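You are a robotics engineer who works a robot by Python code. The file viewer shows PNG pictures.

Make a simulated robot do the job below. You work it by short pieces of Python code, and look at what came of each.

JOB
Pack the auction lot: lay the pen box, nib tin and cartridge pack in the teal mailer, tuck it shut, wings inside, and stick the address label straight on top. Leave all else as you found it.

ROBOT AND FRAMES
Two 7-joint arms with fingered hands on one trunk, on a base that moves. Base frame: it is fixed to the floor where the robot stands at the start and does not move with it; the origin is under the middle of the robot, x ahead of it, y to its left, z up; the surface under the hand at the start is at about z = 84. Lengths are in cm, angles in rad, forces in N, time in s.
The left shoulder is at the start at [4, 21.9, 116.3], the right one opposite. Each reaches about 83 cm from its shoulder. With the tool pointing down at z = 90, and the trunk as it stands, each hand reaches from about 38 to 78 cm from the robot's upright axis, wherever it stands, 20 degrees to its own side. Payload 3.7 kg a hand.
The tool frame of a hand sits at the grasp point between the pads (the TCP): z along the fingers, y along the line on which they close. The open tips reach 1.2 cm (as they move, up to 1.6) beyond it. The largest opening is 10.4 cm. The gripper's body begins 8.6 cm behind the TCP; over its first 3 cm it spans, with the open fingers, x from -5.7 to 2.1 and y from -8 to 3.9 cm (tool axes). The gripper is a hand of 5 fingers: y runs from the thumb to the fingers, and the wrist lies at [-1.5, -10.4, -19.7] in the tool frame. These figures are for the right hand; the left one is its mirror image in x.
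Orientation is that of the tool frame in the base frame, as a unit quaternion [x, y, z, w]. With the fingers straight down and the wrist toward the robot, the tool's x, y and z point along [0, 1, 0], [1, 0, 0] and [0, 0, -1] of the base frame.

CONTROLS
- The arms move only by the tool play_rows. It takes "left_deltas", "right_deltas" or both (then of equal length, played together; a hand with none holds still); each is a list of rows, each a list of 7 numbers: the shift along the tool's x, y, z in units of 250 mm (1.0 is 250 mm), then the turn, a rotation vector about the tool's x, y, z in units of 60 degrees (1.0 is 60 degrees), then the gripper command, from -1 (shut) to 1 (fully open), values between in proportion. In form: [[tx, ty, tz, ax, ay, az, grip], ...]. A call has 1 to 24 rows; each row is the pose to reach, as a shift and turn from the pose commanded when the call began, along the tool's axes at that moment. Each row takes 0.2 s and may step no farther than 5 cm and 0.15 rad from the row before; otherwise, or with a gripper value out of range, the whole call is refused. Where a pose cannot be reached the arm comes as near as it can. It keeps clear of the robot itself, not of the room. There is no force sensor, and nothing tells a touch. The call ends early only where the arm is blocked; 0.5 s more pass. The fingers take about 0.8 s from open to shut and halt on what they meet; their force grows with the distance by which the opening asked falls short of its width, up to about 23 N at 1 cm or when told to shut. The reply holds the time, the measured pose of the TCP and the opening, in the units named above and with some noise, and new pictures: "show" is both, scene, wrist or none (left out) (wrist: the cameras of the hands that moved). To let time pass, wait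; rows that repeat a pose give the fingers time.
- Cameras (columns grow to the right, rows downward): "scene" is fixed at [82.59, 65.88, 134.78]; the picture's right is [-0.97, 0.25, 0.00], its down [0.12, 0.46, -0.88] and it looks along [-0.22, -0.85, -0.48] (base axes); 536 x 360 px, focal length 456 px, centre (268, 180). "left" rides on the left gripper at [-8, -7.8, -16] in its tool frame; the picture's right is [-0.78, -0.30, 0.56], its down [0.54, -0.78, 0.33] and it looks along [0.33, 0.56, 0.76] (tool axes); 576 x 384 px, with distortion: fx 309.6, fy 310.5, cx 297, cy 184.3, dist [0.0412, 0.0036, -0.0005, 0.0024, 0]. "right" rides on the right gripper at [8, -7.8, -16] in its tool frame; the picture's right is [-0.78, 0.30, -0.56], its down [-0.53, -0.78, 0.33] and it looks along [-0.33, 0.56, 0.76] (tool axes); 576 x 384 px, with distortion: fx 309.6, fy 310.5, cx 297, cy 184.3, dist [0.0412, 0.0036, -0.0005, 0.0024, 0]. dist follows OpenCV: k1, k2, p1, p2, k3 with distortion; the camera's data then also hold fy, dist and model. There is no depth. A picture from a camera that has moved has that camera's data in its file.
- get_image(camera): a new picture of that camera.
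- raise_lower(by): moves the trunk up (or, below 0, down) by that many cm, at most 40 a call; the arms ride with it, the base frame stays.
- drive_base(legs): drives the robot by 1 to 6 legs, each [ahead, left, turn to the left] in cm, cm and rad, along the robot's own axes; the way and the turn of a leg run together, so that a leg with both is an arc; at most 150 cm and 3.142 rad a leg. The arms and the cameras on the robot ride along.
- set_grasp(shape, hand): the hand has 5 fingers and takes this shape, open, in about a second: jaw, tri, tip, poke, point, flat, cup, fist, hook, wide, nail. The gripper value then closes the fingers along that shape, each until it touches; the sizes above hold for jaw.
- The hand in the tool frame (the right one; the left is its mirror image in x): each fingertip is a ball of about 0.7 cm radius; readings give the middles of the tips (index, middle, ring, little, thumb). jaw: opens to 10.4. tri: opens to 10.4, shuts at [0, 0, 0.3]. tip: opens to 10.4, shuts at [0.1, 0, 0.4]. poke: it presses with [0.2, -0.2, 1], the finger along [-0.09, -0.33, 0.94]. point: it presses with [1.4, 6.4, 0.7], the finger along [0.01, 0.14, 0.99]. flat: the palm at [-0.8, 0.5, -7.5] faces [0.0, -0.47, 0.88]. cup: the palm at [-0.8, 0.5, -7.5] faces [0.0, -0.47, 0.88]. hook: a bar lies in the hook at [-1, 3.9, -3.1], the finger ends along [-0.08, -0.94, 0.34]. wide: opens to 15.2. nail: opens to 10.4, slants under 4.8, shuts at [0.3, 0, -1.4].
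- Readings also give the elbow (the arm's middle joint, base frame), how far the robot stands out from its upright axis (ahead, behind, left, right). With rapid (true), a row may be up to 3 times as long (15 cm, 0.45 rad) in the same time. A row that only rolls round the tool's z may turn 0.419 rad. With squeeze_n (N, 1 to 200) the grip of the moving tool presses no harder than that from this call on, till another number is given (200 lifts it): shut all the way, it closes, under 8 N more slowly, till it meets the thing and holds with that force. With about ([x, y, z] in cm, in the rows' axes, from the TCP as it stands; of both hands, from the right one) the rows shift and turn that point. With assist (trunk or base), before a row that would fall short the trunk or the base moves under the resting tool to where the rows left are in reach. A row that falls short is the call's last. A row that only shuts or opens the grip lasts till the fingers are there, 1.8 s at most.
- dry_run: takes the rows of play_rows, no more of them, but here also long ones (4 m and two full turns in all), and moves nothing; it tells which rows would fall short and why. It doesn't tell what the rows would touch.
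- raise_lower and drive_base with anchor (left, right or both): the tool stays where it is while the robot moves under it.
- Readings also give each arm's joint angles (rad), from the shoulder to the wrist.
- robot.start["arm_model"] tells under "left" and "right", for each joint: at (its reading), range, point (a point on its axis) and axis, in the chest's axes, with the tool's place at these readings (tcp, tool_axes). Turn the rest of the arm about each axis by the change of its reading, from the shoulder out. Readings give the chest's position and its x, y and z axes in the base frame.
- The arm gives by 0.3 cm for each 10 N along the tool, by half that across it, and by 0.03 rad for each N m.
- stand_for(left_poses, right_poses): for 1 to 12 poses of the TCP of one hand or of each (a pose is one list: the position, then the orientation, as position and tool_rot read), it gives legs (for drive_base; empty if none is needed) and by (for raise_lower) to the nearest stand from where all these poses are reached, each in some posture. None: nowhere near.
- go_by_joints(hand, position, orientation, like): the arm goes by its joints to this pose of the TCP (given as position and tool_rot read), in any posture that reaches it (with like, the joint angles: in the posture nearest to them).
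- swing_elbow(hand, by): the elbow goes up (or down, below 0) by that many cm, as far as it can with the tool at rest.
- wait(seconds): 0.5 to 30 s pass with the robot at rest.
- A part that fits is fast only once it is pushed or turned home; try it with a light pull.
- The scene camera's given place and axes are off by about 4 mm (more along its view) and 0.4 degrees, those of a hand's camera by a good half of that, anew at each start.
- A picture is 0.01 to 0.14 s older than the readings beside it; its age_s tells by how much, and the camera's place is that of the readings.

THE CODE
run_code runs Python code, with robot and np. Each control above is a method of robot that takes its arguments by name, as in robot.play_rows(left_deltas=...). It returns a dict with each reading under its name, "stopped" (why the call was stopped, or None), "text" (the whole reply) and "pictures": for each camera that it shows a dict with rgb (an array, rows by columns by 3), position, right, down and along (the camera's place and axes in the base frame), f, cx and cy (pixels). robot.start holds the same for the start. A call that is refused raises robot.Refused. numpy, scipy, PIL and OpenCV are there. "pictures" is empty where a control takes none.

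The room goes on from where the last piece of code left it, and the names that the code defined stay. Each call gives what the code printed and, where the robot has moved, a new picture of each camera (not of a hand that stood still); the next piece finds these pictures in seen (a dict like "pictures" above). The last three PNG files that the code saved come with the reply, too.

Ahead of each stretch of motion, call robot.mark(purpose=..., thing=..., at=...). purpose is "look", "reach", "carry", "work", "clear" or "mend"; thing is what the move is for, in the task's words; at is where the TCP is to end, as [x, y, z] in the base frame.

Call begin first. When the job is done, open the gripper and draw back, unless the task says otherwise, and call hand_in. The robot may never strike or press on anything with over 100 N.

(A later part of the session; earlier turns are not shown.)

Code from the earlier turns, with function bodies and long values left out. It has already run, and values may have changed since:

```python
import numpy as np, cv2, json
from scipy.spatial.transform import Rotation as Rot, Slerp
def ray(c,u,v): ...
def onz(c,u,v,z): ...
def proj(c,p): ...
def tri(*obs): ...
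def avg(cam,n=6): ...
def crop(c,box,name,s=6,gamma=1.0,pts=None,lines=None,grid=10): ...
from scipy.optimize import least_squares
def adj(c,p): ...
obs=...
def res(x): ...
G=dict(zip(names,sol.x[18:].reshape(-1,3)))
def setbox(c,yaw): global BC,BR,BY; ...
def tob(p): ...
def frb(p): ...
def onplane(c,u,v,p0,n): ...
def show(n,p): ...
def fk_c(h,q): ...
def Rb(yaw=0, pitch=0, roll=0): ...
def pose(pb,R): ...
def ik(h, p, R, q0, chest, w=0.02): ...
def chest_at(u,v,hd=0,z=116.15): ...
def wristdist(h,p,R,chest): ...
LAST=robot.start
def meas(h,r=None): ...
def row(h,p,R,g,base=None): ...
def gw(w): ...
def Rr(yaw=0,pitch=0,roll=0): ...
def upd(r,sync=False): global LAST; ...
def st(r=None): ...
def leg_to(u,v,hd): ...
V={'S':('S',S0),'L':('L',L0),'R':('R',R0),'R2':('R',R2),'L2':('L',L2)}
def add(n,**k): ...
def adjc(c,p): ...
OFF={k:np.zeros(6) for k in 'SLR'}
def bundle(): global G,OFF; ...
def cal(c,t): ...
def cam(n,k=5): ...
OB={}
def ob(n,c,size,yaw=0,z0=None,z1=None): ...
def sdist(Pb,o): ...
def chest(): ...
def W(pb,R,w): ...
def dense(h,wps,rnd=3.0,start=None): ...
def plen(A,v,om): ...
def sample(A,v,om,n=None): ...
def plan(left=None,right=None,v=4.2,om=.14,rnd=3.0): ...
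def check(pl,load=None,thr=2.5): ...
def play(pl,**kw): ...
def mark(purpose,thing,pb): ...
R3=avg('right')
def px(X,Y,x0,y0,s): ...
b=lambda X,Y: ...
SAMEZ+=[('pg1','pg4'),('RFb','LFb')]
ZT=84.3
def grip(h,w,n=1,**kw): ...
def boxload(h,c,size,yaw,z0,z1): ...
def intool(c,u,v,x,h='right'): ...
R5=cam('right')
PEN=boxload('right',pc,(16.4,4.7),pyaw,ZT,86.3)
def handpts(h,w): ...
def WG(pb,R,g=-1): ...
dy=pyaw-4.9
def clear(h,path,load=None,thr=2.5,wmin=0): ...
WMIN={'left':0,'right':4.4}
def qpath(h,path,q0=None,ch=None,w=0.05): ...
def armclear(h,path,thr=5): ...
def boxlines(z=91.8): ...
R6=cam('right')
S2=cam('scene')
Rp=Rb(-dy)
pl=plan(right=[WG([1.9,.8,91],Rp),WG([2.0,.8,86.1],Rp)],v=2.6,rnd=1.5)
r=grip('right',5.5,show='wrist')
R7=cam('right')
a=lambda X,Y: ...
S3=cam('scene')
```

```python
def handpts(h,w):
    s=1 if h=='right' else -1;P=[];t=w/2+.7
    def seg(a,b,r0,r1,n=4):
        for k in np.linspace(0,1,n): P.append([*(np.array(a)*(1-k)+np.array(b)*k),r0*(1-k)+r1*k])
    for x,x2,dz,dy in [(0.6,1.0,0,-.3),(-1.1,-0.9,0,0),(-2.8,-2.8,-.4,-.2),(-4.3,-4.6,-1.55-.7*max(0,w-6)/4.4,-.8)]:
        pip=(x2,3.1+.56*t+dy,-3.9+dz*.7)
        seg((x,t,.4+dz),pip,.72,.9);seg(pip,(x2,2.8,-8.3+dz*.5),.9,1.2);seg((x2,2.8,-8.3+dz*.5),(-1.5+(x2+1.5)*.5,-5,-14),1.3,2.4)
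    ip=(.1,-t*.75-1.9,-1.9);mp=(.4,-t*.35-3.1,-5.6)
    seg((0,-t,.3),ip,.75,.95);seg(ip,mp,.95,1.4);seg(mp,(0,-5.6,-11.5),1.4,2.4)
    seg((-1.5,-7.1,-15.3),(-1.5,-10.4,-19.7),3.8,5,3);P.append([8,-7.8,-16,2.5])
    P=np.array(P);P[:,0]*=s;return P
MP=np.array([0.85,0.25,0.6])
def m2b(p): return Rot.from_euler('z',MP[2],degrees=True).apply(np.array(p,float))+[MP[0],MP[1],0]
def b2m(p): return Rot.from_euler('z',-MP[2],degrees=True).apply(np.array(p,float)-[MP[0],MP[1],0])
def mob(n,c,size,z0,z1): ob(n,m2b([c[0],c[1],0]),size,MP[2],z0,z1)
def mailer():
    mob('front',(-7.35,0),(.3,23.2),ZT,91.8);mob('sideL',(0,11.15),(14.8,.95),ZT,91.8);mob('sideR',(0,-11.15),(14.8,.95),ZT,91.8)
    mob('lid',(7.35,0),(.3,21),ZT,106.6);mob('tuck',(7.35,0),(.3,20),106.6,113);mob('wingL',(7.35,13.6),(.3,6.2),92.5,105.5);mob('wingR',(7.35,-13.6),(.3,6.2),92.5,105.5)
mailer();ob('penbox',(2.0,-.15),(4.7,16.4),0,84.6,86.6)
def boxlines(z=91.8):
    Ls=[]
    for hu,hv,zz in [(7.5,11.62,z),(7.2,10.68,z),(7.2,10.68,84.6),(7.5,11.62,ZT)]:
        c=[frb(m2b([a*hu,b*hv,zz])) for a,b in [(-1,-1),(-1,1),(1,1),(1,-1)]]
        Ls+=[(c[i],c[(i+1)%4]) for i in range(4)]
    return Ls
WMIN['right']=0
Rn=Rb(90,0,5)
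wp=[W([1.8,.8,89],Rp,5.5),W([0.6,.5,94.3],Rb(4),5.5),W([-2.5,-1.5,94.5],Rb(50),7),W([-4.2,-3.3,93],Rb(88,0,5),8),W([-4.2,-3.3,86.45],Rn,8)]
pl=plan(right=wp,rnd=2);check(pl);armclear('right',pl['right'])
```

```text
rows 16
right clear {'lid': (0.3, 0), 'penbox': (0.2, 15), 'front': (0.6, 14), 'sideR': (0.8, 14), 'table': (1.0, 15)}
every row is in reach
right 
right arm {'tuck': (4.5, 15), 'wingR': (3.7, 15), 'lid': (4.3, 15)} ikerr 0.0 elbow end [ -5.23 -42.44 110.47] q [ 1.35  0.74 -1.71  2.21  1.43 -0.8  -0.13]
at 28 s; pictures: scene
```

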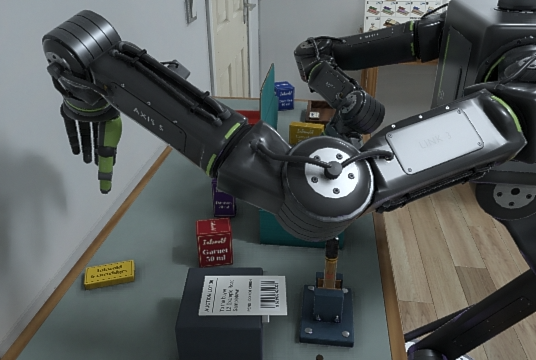

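```python
Rn=Rb(90,0,3)
wp=[W([1.8,.8,89],Rp,5.5),W([0.6,.5,94.3],Rb(4),5.5),W([-2.5,-1.5,94.5],Rb(50),7),W([-4.2,-3.3,93],Rb(88,0,3),8),W([-4.2,-3.3,86.45],Rn,8)]
pl=plan(right=wp,rnd=2)
A=dense('right',[W([-0.45,-3.3,86.35],Rb(90,0,0),8)],start=pl['right'][-1]);pl['right']+=sample(A,1.1,.1)
check(pl);armclear('right',pl['right'])
mark('work','pen box',[-0.45,-3.3,86.35])
r=play(pl,show='wrist');print(r['right_fingertips'])
R8=cam('right');crop(R8,(0,0,576,384),'a.png',s=3,gamma=.45,lines=boxlines())
S3=cam('scene');crop(S3,(245,50,365,260),'b.png',s=5,gamma=.6,lines=boxlines())
```

```text
rows 22
right clear {'lid': (0.3, 0), 'penbox': (-1.4, 20), 'front': (0.4, 15), 'sideR': (0.8, 21), 'table': (1.0, 18), 'wingR': (2.2, 21)}
every row is in reach
right 
right arm {'wingR': (1.7, 21), 'lid': (2.5, 21), 'tuck': (2.7, 21)} ikerr 0.0 elbow end [ -4.78 -42.07 111.1 ] q [ 1.38  0.73 -1.72  2.14  1.41 -0.78 -0.19]
t 33.0 stopped None
left box [ 29.47  23.74 104.04] err [-0.04  0.13  0.04] ang 0.2 w 7.18 elbow [ -2.4   38.23 111.75] q [ 1.34  0.61 -0.77  1.09  1.45 -1.5  -0.83]
right box [-0.35 -3.3  86.3 ] err [ 0.1  -0.   -0.05] ang 0.3 w 8.13 elbow [ -4.39 -41.77 112.51] q [ 1.44  0.72 -1.8   2.15  1.42 -0.73 -0.17]
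base [-33.02  -0.48   0.  ] -0.6 chest z 116.17
[[0.55, 4.69, 0.38], [-1.09, 4.76, 0.38], [-2.68, 4.77, 0.11], [-4.25, 4.77, -1.53], [0.03, -4.83, 0.21]]
at 33 s; pictures: scene, right, a.png, b.png
```

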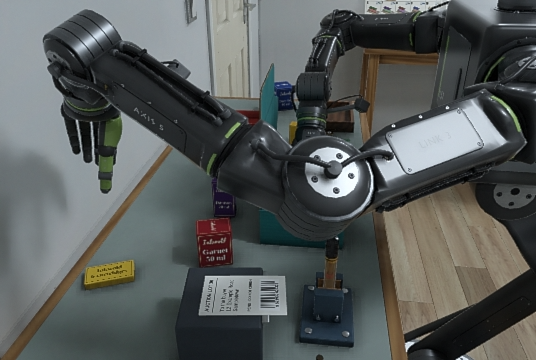

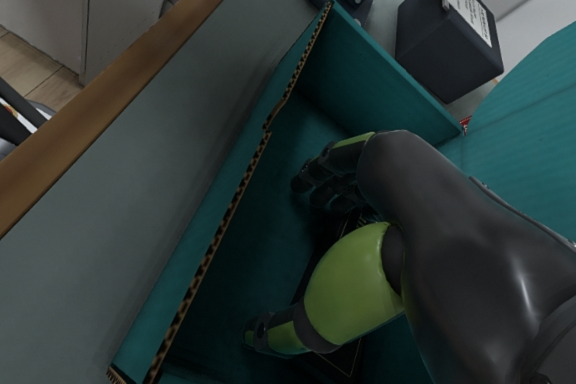

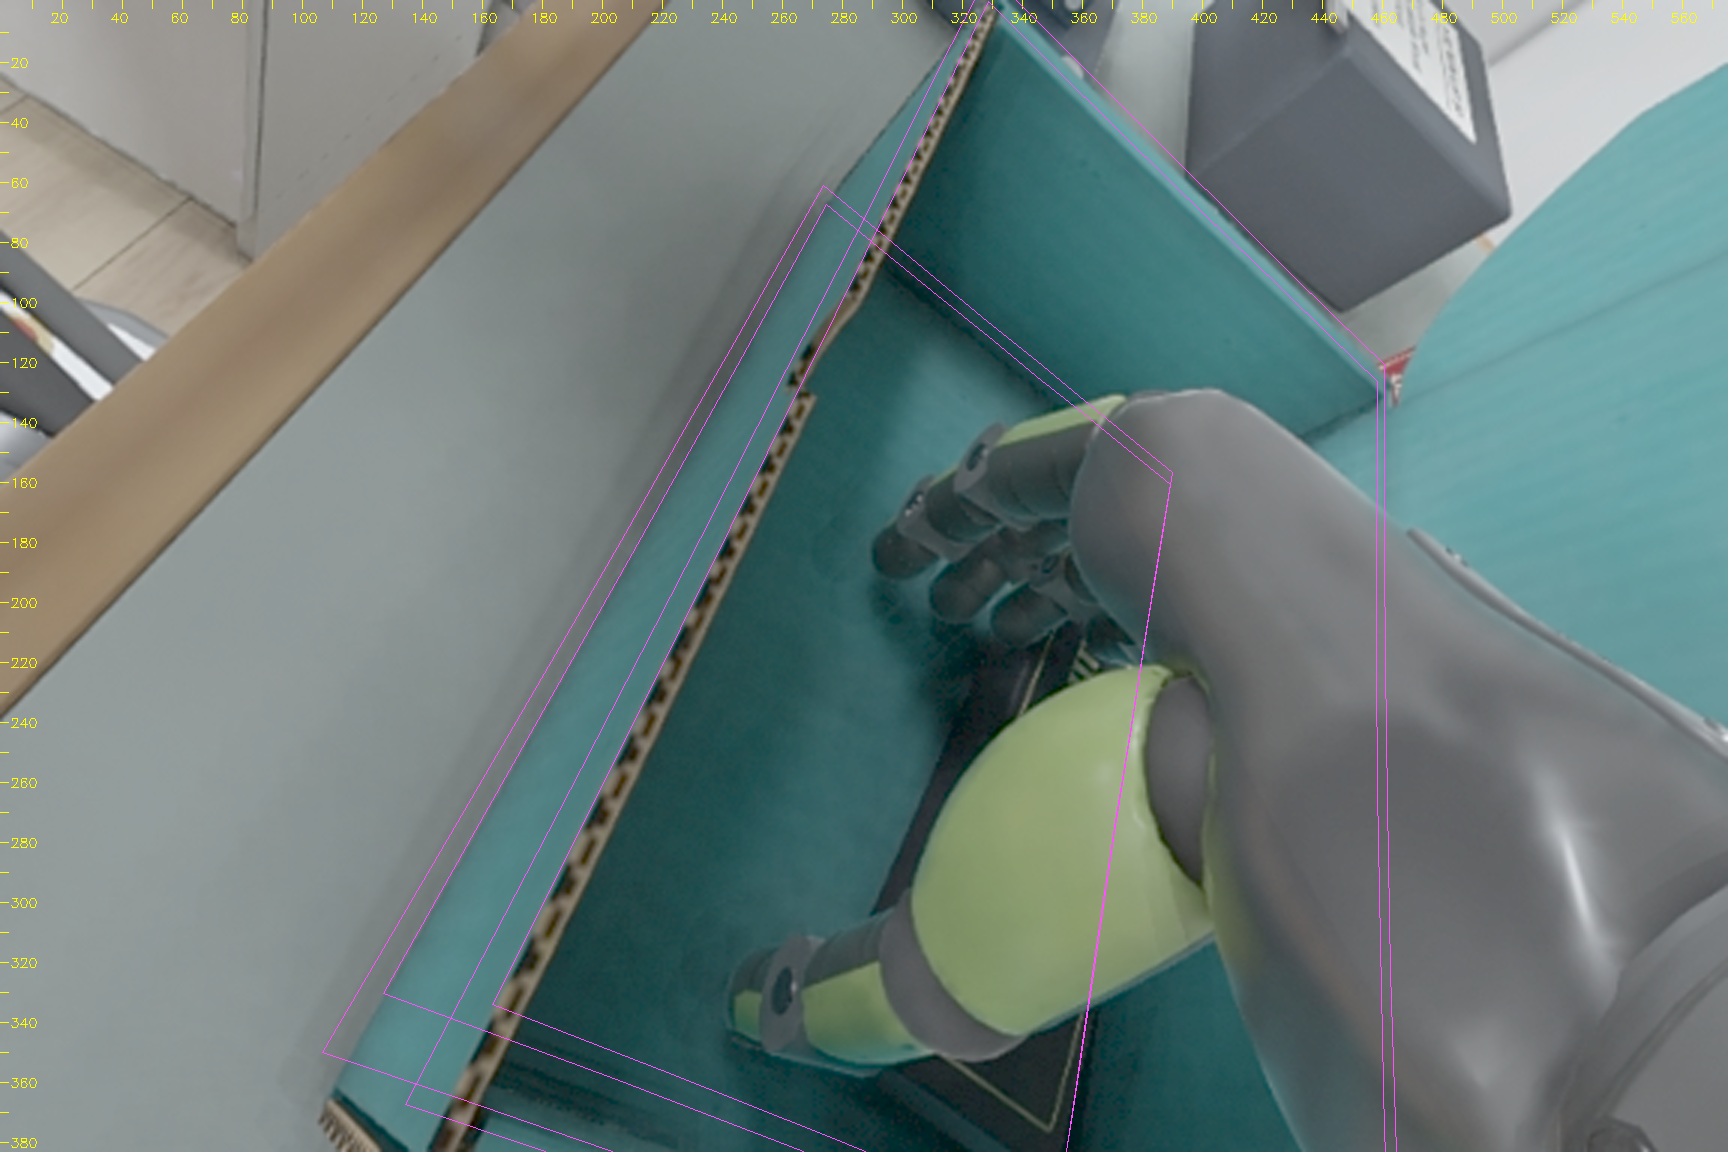

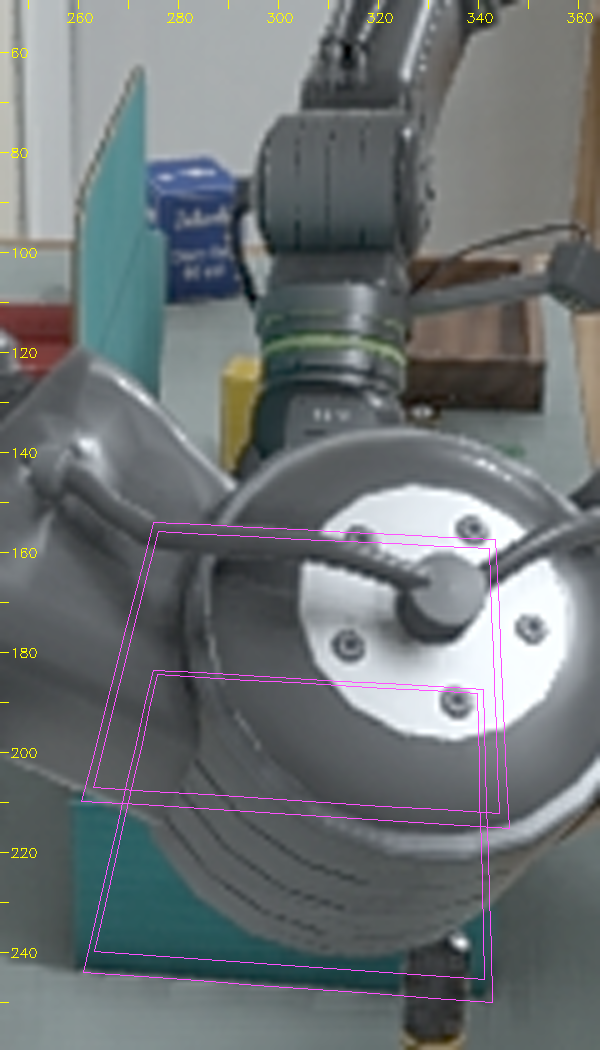

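```python
def tipsw(h):
    p,R=meas(h);return np.array(LAST[h+'_fingertips'])@R.T+p
def circ(c,box,name,Pw,r=.7,s=10,gamma=.45):
    ls=[]
    for p in Pw:
        d=p-c['position'];d/=np.linalg.norm(d);e1=np.cross(d,[0,0,1.]);e1/=np.linalg.norm(e1);e2=np.cross(d,e1)
        cs=[p+r*(np.cos(t)*e1+np.sin(t)*e2) for t in np.linspace(0,2*np.pi,17)]
        ls+=list(zip(cs[:-1],cs[1:]))
    crop(c,box,name,s=s,gamma=gamma,lines=ls)
circ(R8,(235,160,375,360),'a.png',tipsw('right'),s=6)
L4=cam('left');circ(L4,(210,150,360,345),'b.png',tipsw('left'),s=6,gamma=.6)
print(OFF)
```

```text
{'S': array([ 0.22, -0.04, -0.73,  0.  ,  0.01,  0.01]), 'L': array([ 0.07,  0.03, -0.09, -0.01, -0.01, -0.01]), 'R': array([-0.02,  0.03, -0.09, -0.  ,  0.01,  0.  ])}
at 33 s; pictures: a.png, b.png
```

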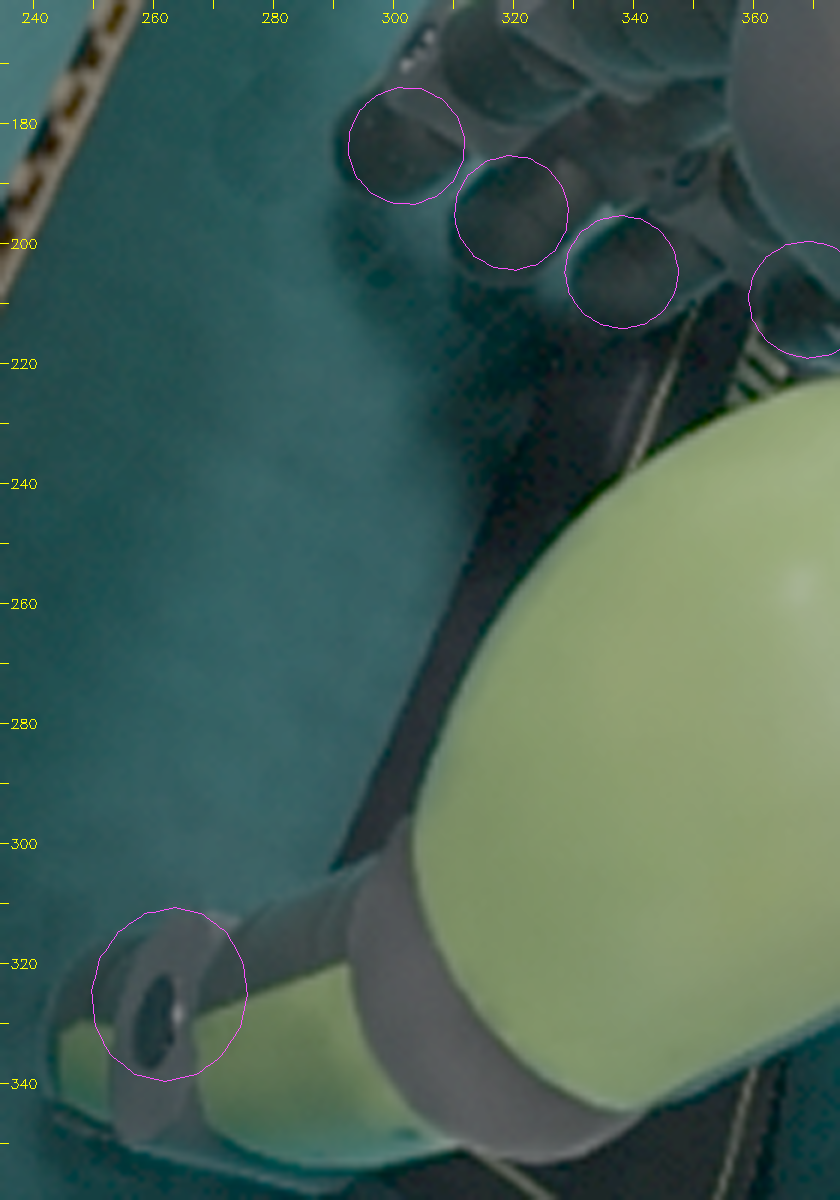

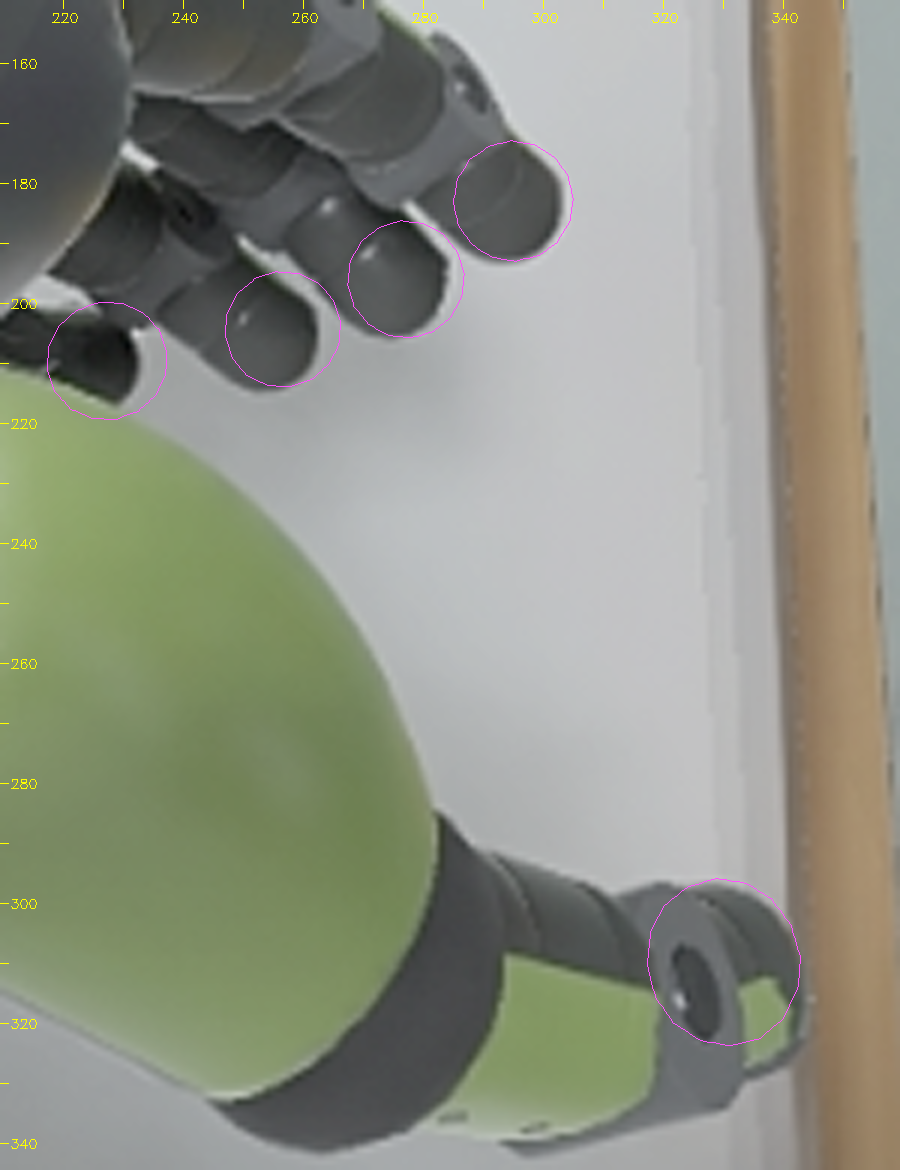

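```python
def uncal(c,t): return adjc(c,-OFF[t])
V['R5']=('R',uncal(R5,'R'));V['R8']=('R',uncal(R8,'R'))
a=lambda X,Y:px(X,Y,100,100,4)
add('n3',R5=a(176,950));add('n1',R5=a(667,1039))
a=lambda X,Y:px(X,Y,0,0,3)
add('lab_fb',R8=a(1476,144));add('disp_ff',R8=a(1349,50));add('disp_fb',R8=a(1511,213));add('r1',R8=a(1073,68))
FIX=[('R',uncal(R8,'R'),tipsw('right')[i],proj(R8,tipsw('right')[i])[0]+d) for i,d in [(0,(-2,1)),(1,(-2,1.5)),(4,(-4,3))]]+[('L',uncal(L4,'L'),tipsw('left')[i],proj(L4,tipsw('left')[i])[0]+d) for i,d in [(0,(-1.5,0)),(1,(-2,0)),(4,(-1.5,.5))]]
def bundle():
    global G,OFF
    names=[n for n in obs if len(obs[n])>1]
    X0=np.array([tri(*[(V[k][1],*uv) for k,uv in obs[n].items()])[0] for n in names])
    def res(x):
        off={k:x[6*i:6*i+6] for i,k in enumerate('SLR')}
        X=x[18:].reshape(-1,3);g=dict(zip(names,X));r=[]
        for k,(t,c) in V.items():
            ns=[n for n in names if k in obs[n]]
            if ns: r+=list(((proj(adjc(c,off[t]),[g[n] for n in ns])-np.array([obs[n][k] for n in ns]))/(0.7 if k in 'SLR' else 1.1)).ravel())
        for t,c,p,uv in FIX: r+=list((proj(adjc(c,off[t]),p)[0]-uv)/1.3)
        r+=list(x[0:3]/[.4,.4,.8])+list(x[3:6]/0.007)+list(x[6:9]/0.22)+list(x[9:12]/0.005)+list(x[12:15]/0.22)+list(x[15:18]/0.005)
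        r+=[(g[a][2]-g[b][2])/0.1 for a,b in SAMEZ]
        return np.array(r)
    s=least_squares(res,np.r_[np.zeros(18),X0.ravel()],loss='soft_l1')
    OFF={k:s.x[6*i:6*i+6] for i,k in enumerate('SLR')};G=dict(zip(names,s.x[18:].reshape(-1,3)))
    print('cost',s.cost,len(s.fun)-len(s.x));print(s.x[:18].reshape(3,6)*[1,1,1,57.3,57.3,57.3])
bundle()
for n in G: print(n,tob(G[n]))
```

```text
cost 30.408993386276954 128
[[ 0.41 -0.23 -0.45 -0.01  0.36  0.44]
 [ 0.21  0.04 -0.06 -0.21 -0.46 -0.27]
 [ 0.03 -0.17 -0.09 -0.12  0.39  0.05]]
LFt [-7.37 11.47 91.89]
LFb [-7.37 11.37 84.47]
LBt [ 7.45 11.76 91.87]
RBt [  7.47 -11.66  91.83]
RFt [ -7.36 -11.6   91.91]
lab_fb [13.59 30.26 91.89]
lab_ff [ 2.21 28.6  91.75]
lab_nf [ 1.12 36.19 91.76]
disp_fb [16.38 28.67 91.71]
disp_ff [ 5.84 27.1  91.68]
c1 [36.38 23.84 85.62]
c2 [29.25 20.65 85.58]
c3 [27.52 24.54 85.62]
c4 [34.61 27.81 85.63]
c3b [27.73 24.63 84.46]
r1 [-1.49 24.02 85.85]
r2 [-6.77 23.89 85.83]
r3 [-6.81 32.73 85.84]
n1 [ 24.47 -30.38  85.41]
n2 [ 25.16 -34.29  85.51]
n3 [ 18.34 -31.91  85.36]
n4 [ 19.2  -35.7   85.41]
pg1 [  9.71 -22.58  86.54]
pg2 [  9.88 -26.54  86.52]
pg3 [ 24.88 -26.21  86.55]
pb1 [  9.16 -22.27  84.46]
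pb2 [  9.24 -26.88  84.46]
s1 [ 20.68 -10.58  90.7 ]
s2 [ 22.11 -12.93  90.69]
s3 [ 13.39 -17.96  90.71]
pg4 [ 24.87 -22.19  86.55]
RFb [ -7.35 -11.68  84.51]
at 33 s; pictures: none, as the robot has not moved
```

```python
ZT=84.35
MP=np.array([1.0,0.05,0.6]);mailer();ob('penbox',(5.8,-.15),(4.7,16.4),0,84.6,86.7)
nc=tob(np.mean([G[k] for k in ['n1','n2','n3','n4']],0));nd=(G['n1']-G['n3']+G['n2']-G['n4'])@BR;nyaw=np.degrees(np.arctan2(nd[1],nd[0]));print(nc,nyaw)
Rg=Rb(90+nyaw,0,-4)
wp=[W([-1.3,-3.3,89],Rb(90),7.5),W([-2,-4,95.5],Rb(90),7),W([-1.5,-24,95.5],Rb(95),6.5),W([14,-31,95],Rg,6.2),W([nc[0]-.3,nc[1],90],Rg,6.2)]
pl=plan(right=wp,rnd=3);check(pl);armclear('right',pl['right']+[W([nc[0]-.3,nc[1],85.5],Rg,6)])
```

```text
[ 21.79 -33.07  85.42] 13.653283637110428
rows 15
right clear {'sideR': (1.0, 0), 'penbox': (1.6, 0)}
every row is in reach
right 
right arm {'lid': (3.1, 0), 'tuck': (3.2, 0), 'wingR': (2.7, 0)} ikerr 0.0 elbow end [ -4.63 -41.93 111.27] q [ 1.37  0.72 -1.58  0.76  2.22 -1.48 -1.91]
at 33 s; pictures: scene
```

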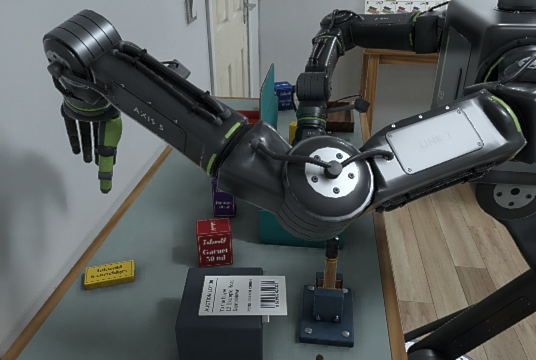

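```python
mark('reach','nib tin',[nc[0]-.3,nc[1],85.5])
r=play(pl,show='wrist')
R9=cam('right');crop(R9,(130,130,400,384),'a.png',s=5,gamma=.6,pts=[G[k] for k in ['n1','n2','n3','n4']])
```

```text
t 37.2 stopped None
left box [ 29.56  23.71 104.04] err [0.05 0.09 0.04] ang 0.2 w 7.18 elbow [ -2.45  38.41 112.01] q [ 1.35  0.62 -0.78  1.09  1.45 -1.5  -0.83]
right box [ 21.38 -33.16  89.95] err [-0.11 -0.08 -0.05] ang 0.1 w 6.42 elbow [ -5.56 -43.56 113.12] q [ 1.45  0.79 -1.57  0.88  2.21 -1.51 -1.81]
base [-33.02  -0.48   0.  ] -0.6 chest z 116.19
at 37 s; pictures: scene, right, a.png
```

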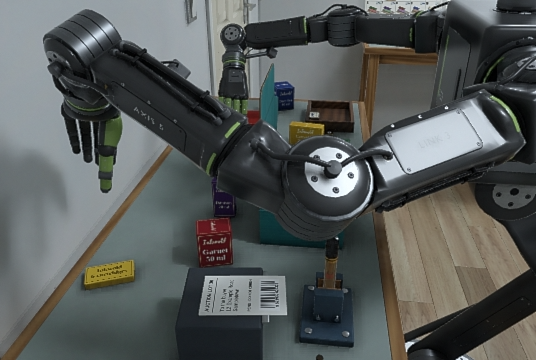

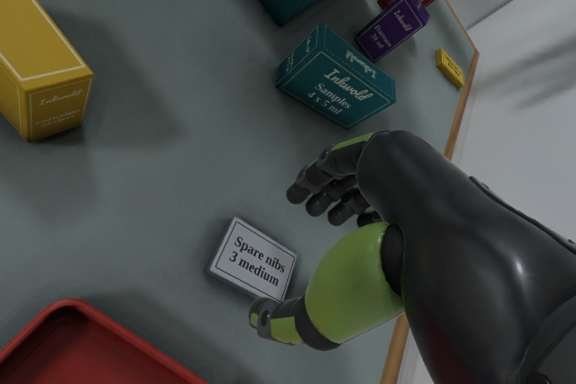

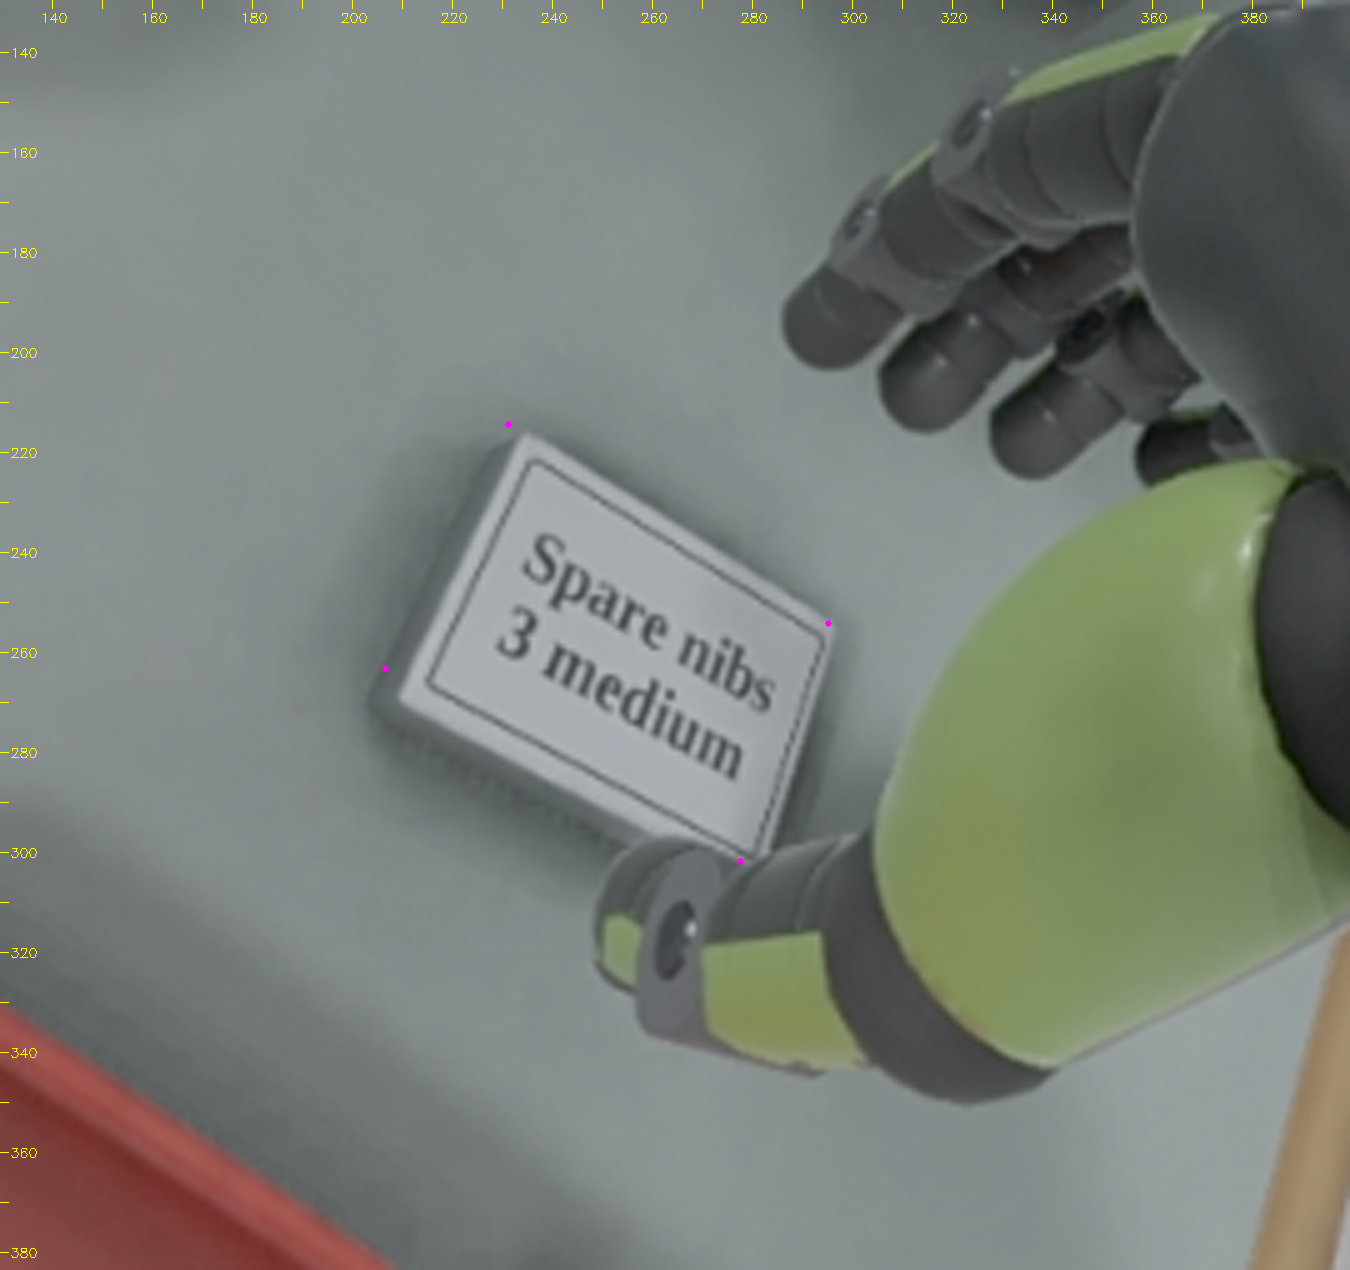

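```python
R9=cam('right',10)
crop(R9,(0,50,110,150),'a.png',s=10,gamma=.9,grid=0)
S4=cam('scene',10);crop(S4,(280,112,335,150),'b.png',s=16,gamma=.9,grid=0)
crop(R3,(20,80,135,180),'c.png',s=9,gamma=.7,grid=0)
a=lambda X,Y:px(X,Y,130,130,5)
nq=np.array([tob(onz(R9,*a(*XY),85.55)) for XY in [(526,431),(836,624),(765,872),(396,697)]]);print(nq,nq.mean(0))
```

```text
[[ 18.57 -31.89  85.55]
 [ 24.53 -30.37  85.55]
 [ 25.6  -34.16  85.55]
 [ 19.53 -35.93  85.55]] [ 22.06 -33.09  85.55]
at 37 s; pictures: a.png, b.png, c.png
```

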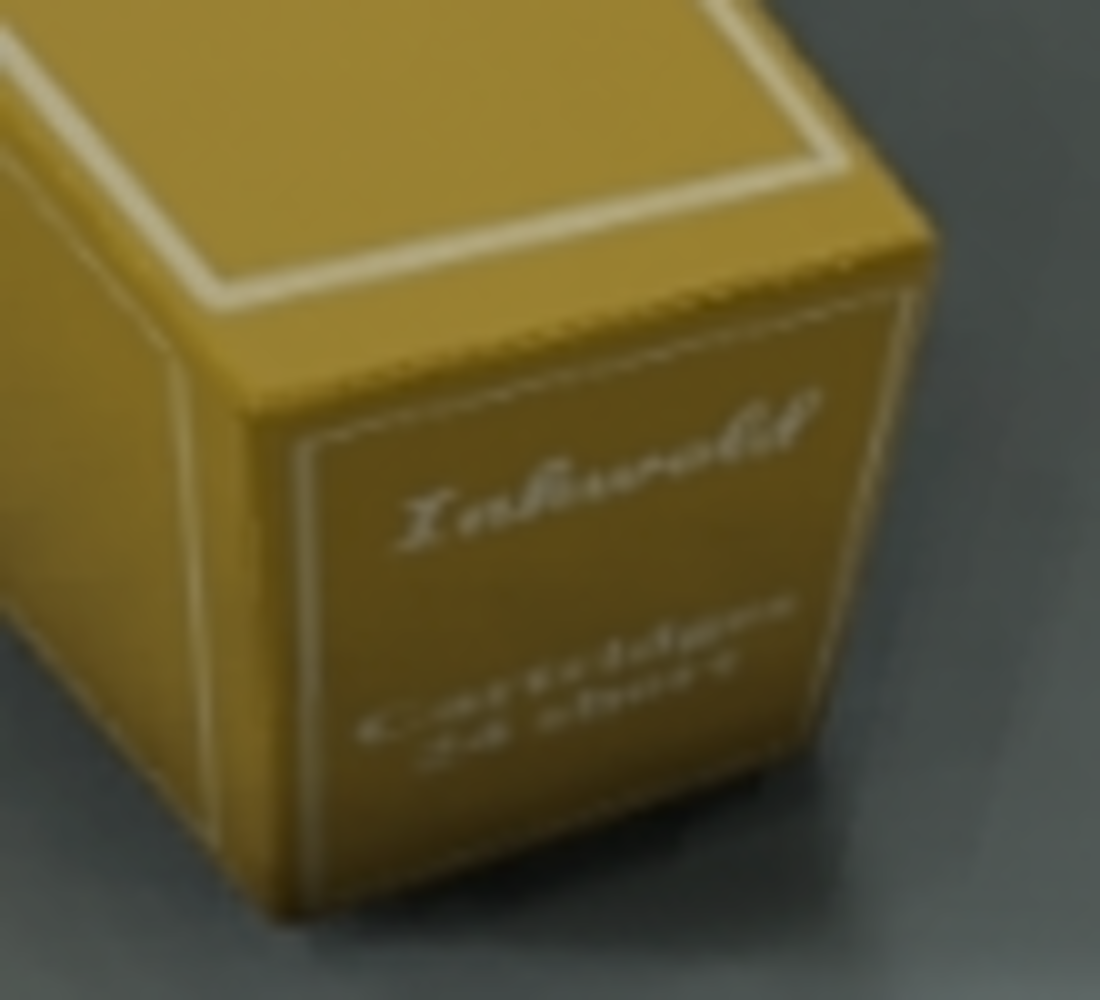

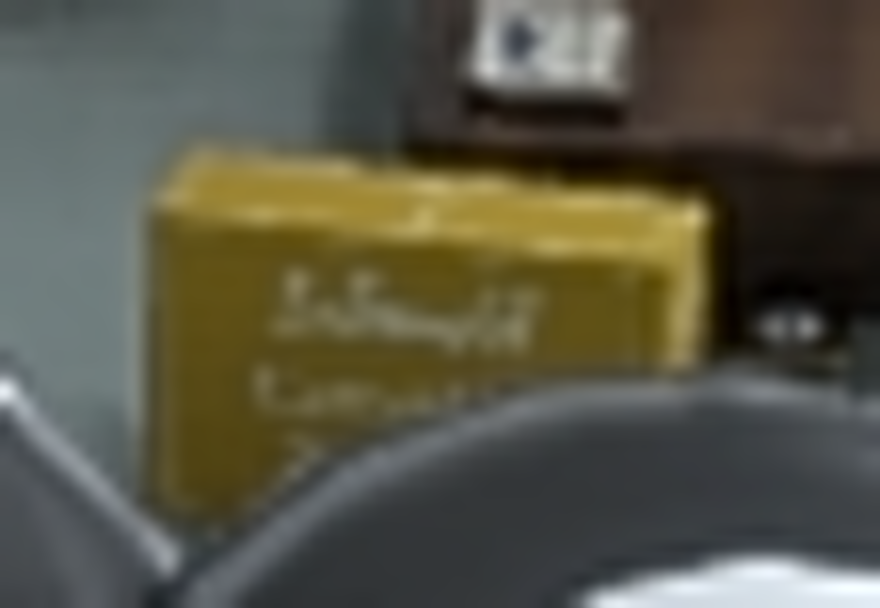

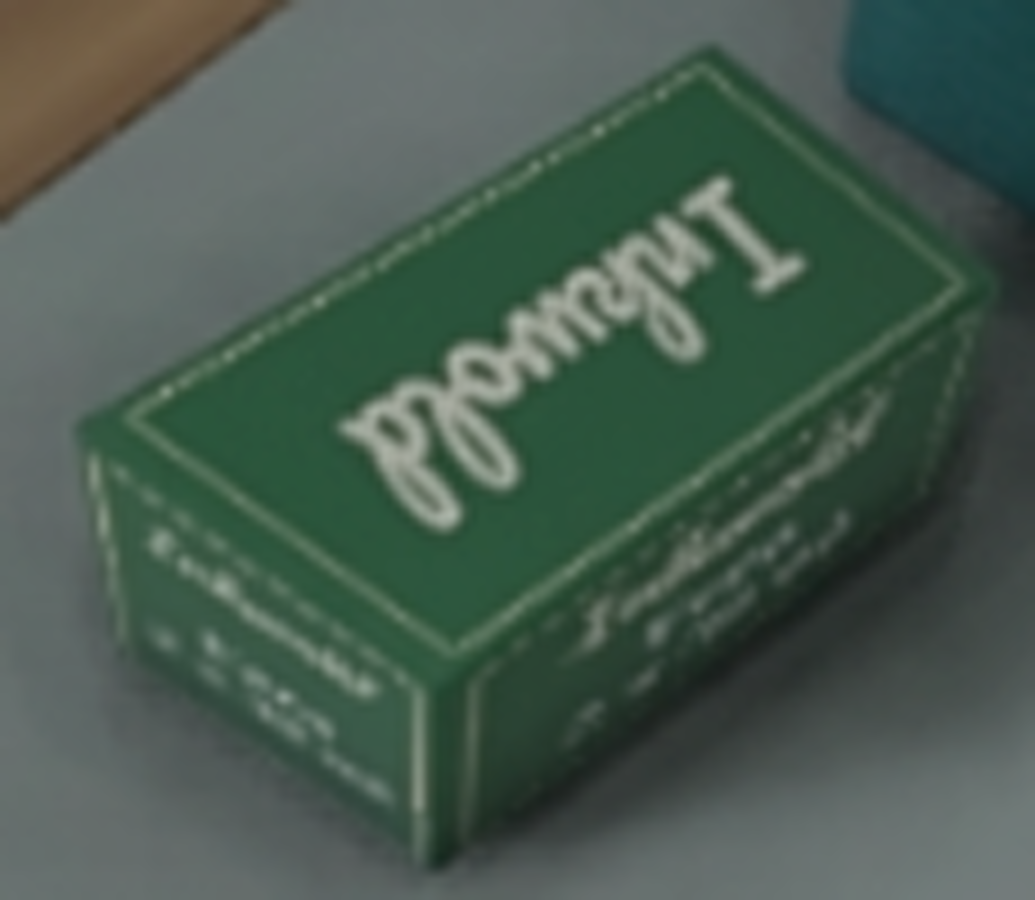

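```python
nc=np.array([22.0,-33.1,85.5]);nyaw=14.3;Rg=Rb(90+nyaw,0,-3)
ng=np.array([nc[0]-.3,nc[1]-.05,85.5])
pl=plan(right=[W(ng,Rg,6.0)],v=2.2);check(pl)
play(pl)
r=grip('right',0,squeeze_n=10,show='wrist');print(r['right_fingertips'])
R10=cam('right');crop(R10,(180,150,400,370),'a.png',s=5,gamma=.6)
```

```text
rows 5
right clear {'nib': (0.8, 4), 'table': (0.1, 4), 'tray': (2.3, 4)}
every row is in reach
right 
t 38.6 stopped None
left box [ 29.57  23.72 104.03] err [0.05 0.1  0.03] ang 0.2 w 7.18 elbow [ -2.75  38.49 111.7 ] q [ 1.34  0.62 -0.78  1.1   1.45 -1.5  -0.83]
right box [ 21.69 -32.88  85.54] err [-0.01  0.27  0.04] ang 0.1 w 6.1 elbow [ -4.41 -41.67 111.73] q [ 1.37  0.7  -1.58  0.73  2.21 -1.5  -1.91]
base [-33.02  -0.48   0.  ] -0.6 chest z 116.56
t 40.4 stopped None
left box [ 29.57  23.71 104.03] err [0.06 0.1  0.03] ang 0.2 w 7.18 elbow [ -2.75  38.49 111.7 ] q [ 1.34  0.62 -0.78  1.1   1.45 -1.5  -0.83]
right box [ 21.69 -32.92  85.58] err [-0.01  0.23  0.08] ang 0.1 w 3.55 elbow [ -4.29 -41.7  111.41] q [ 1.37  0.71 -1.58  0.73  2.21 -1.5  -1.91]
base [-33.02  -0.48   0.  ] -0.6 chest z 116.56
[[0.66, 2.36, 0.42], [-1.09, 2.4, 0.43], [-2.8, 2.2, -0.02], [-4.14, 2.12, -1.3], [0.03, -2.76, 0.3]]
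at 40 s; pictures: scene, right, a.png
```

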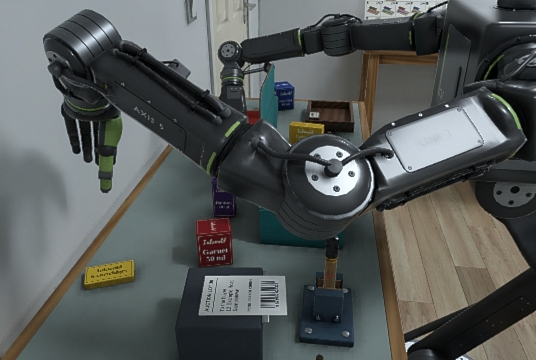

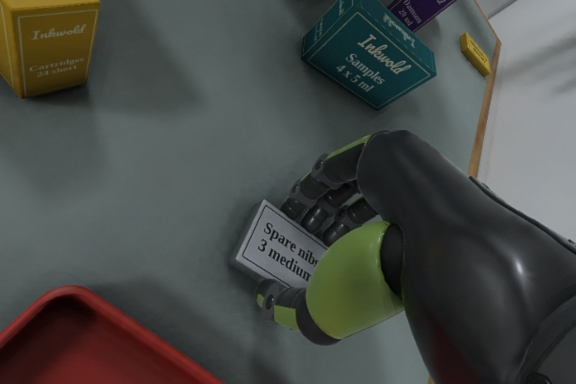

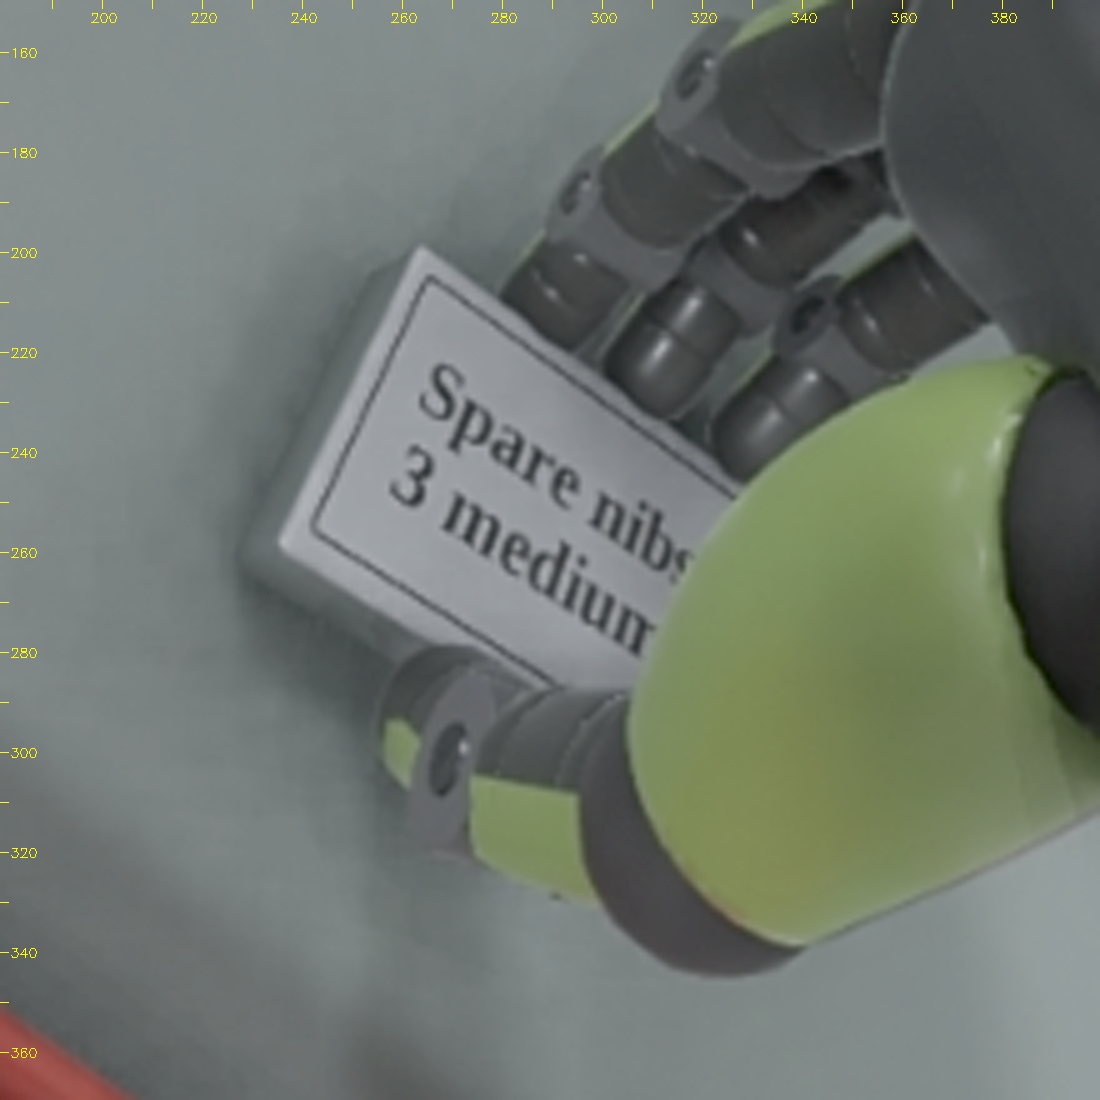

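```python
NIB=boxload('right',nc,(6.3,4.1),nyaw,ZT,85.6);WMIN['right']=3.6;OB.pop('nib')
Rq=Rb(90,0,-3)
wp=[WG(ng+[-.3,0,6],Rg),WG([13,-30,95.5],Rb(100,0,-3)),WG([-1.2,-23,95.8],Rb(92,0,-1)),WG([-1.2,-4,95.5],Rq),WG([-1.0,-3.9,92],Rq)]
pl=plan(right=wp,rnd=3);check(pl,{'right':NIB});armclear('right',pl['right'])
```

```text
rows 15
right clear {'table': (2.1, 0), 'load-table': (2.0, 0), 'load-front': (2.2, 13)}
every row is in reach
right 
right arm {'tuck': (4.4, 14)} ikerr 0.0 elbow end [ -5.05 -43.18 114.95] q [ 1.51  0.77 -1.69  2.25  1.45 -0.82 -0.11]
at 40 s; pictures: scene
```

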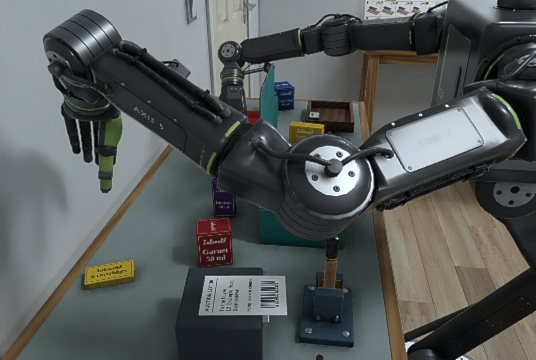

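```python
mark('carry','nib tin',[-1,-3.9,85.85])
r=play(pl,show='wrist')
R11=cam('right');crop(R11,(0,0,576,384),'a.png',s=3,gamma=.45,lines=boxlines())
```

```text
t 44.6 stopped None
left box [ 29.57  23.73 104.08] err [0.05 0.11 0.08] ang 0.2 w 7.18 elbow [ -2.4   38.32 111.56] q [ 1.34  0.62 -0.78  1.09  1.45 -1.5  -0.83]
right box [-1.   -4.   92.15] err [-0.   -0.1   0.15] ang 0.4 w 3.57 elbow [ -4.94 -43.03 115.79] q [ 1.57  0.77 -1.74  2.25  1.47 -0.79 -0.11]
base [-33.02  -0.48   0.  ] -0.6 chest z 116.53
at 45 s; pictures: scene, right, a.png
```

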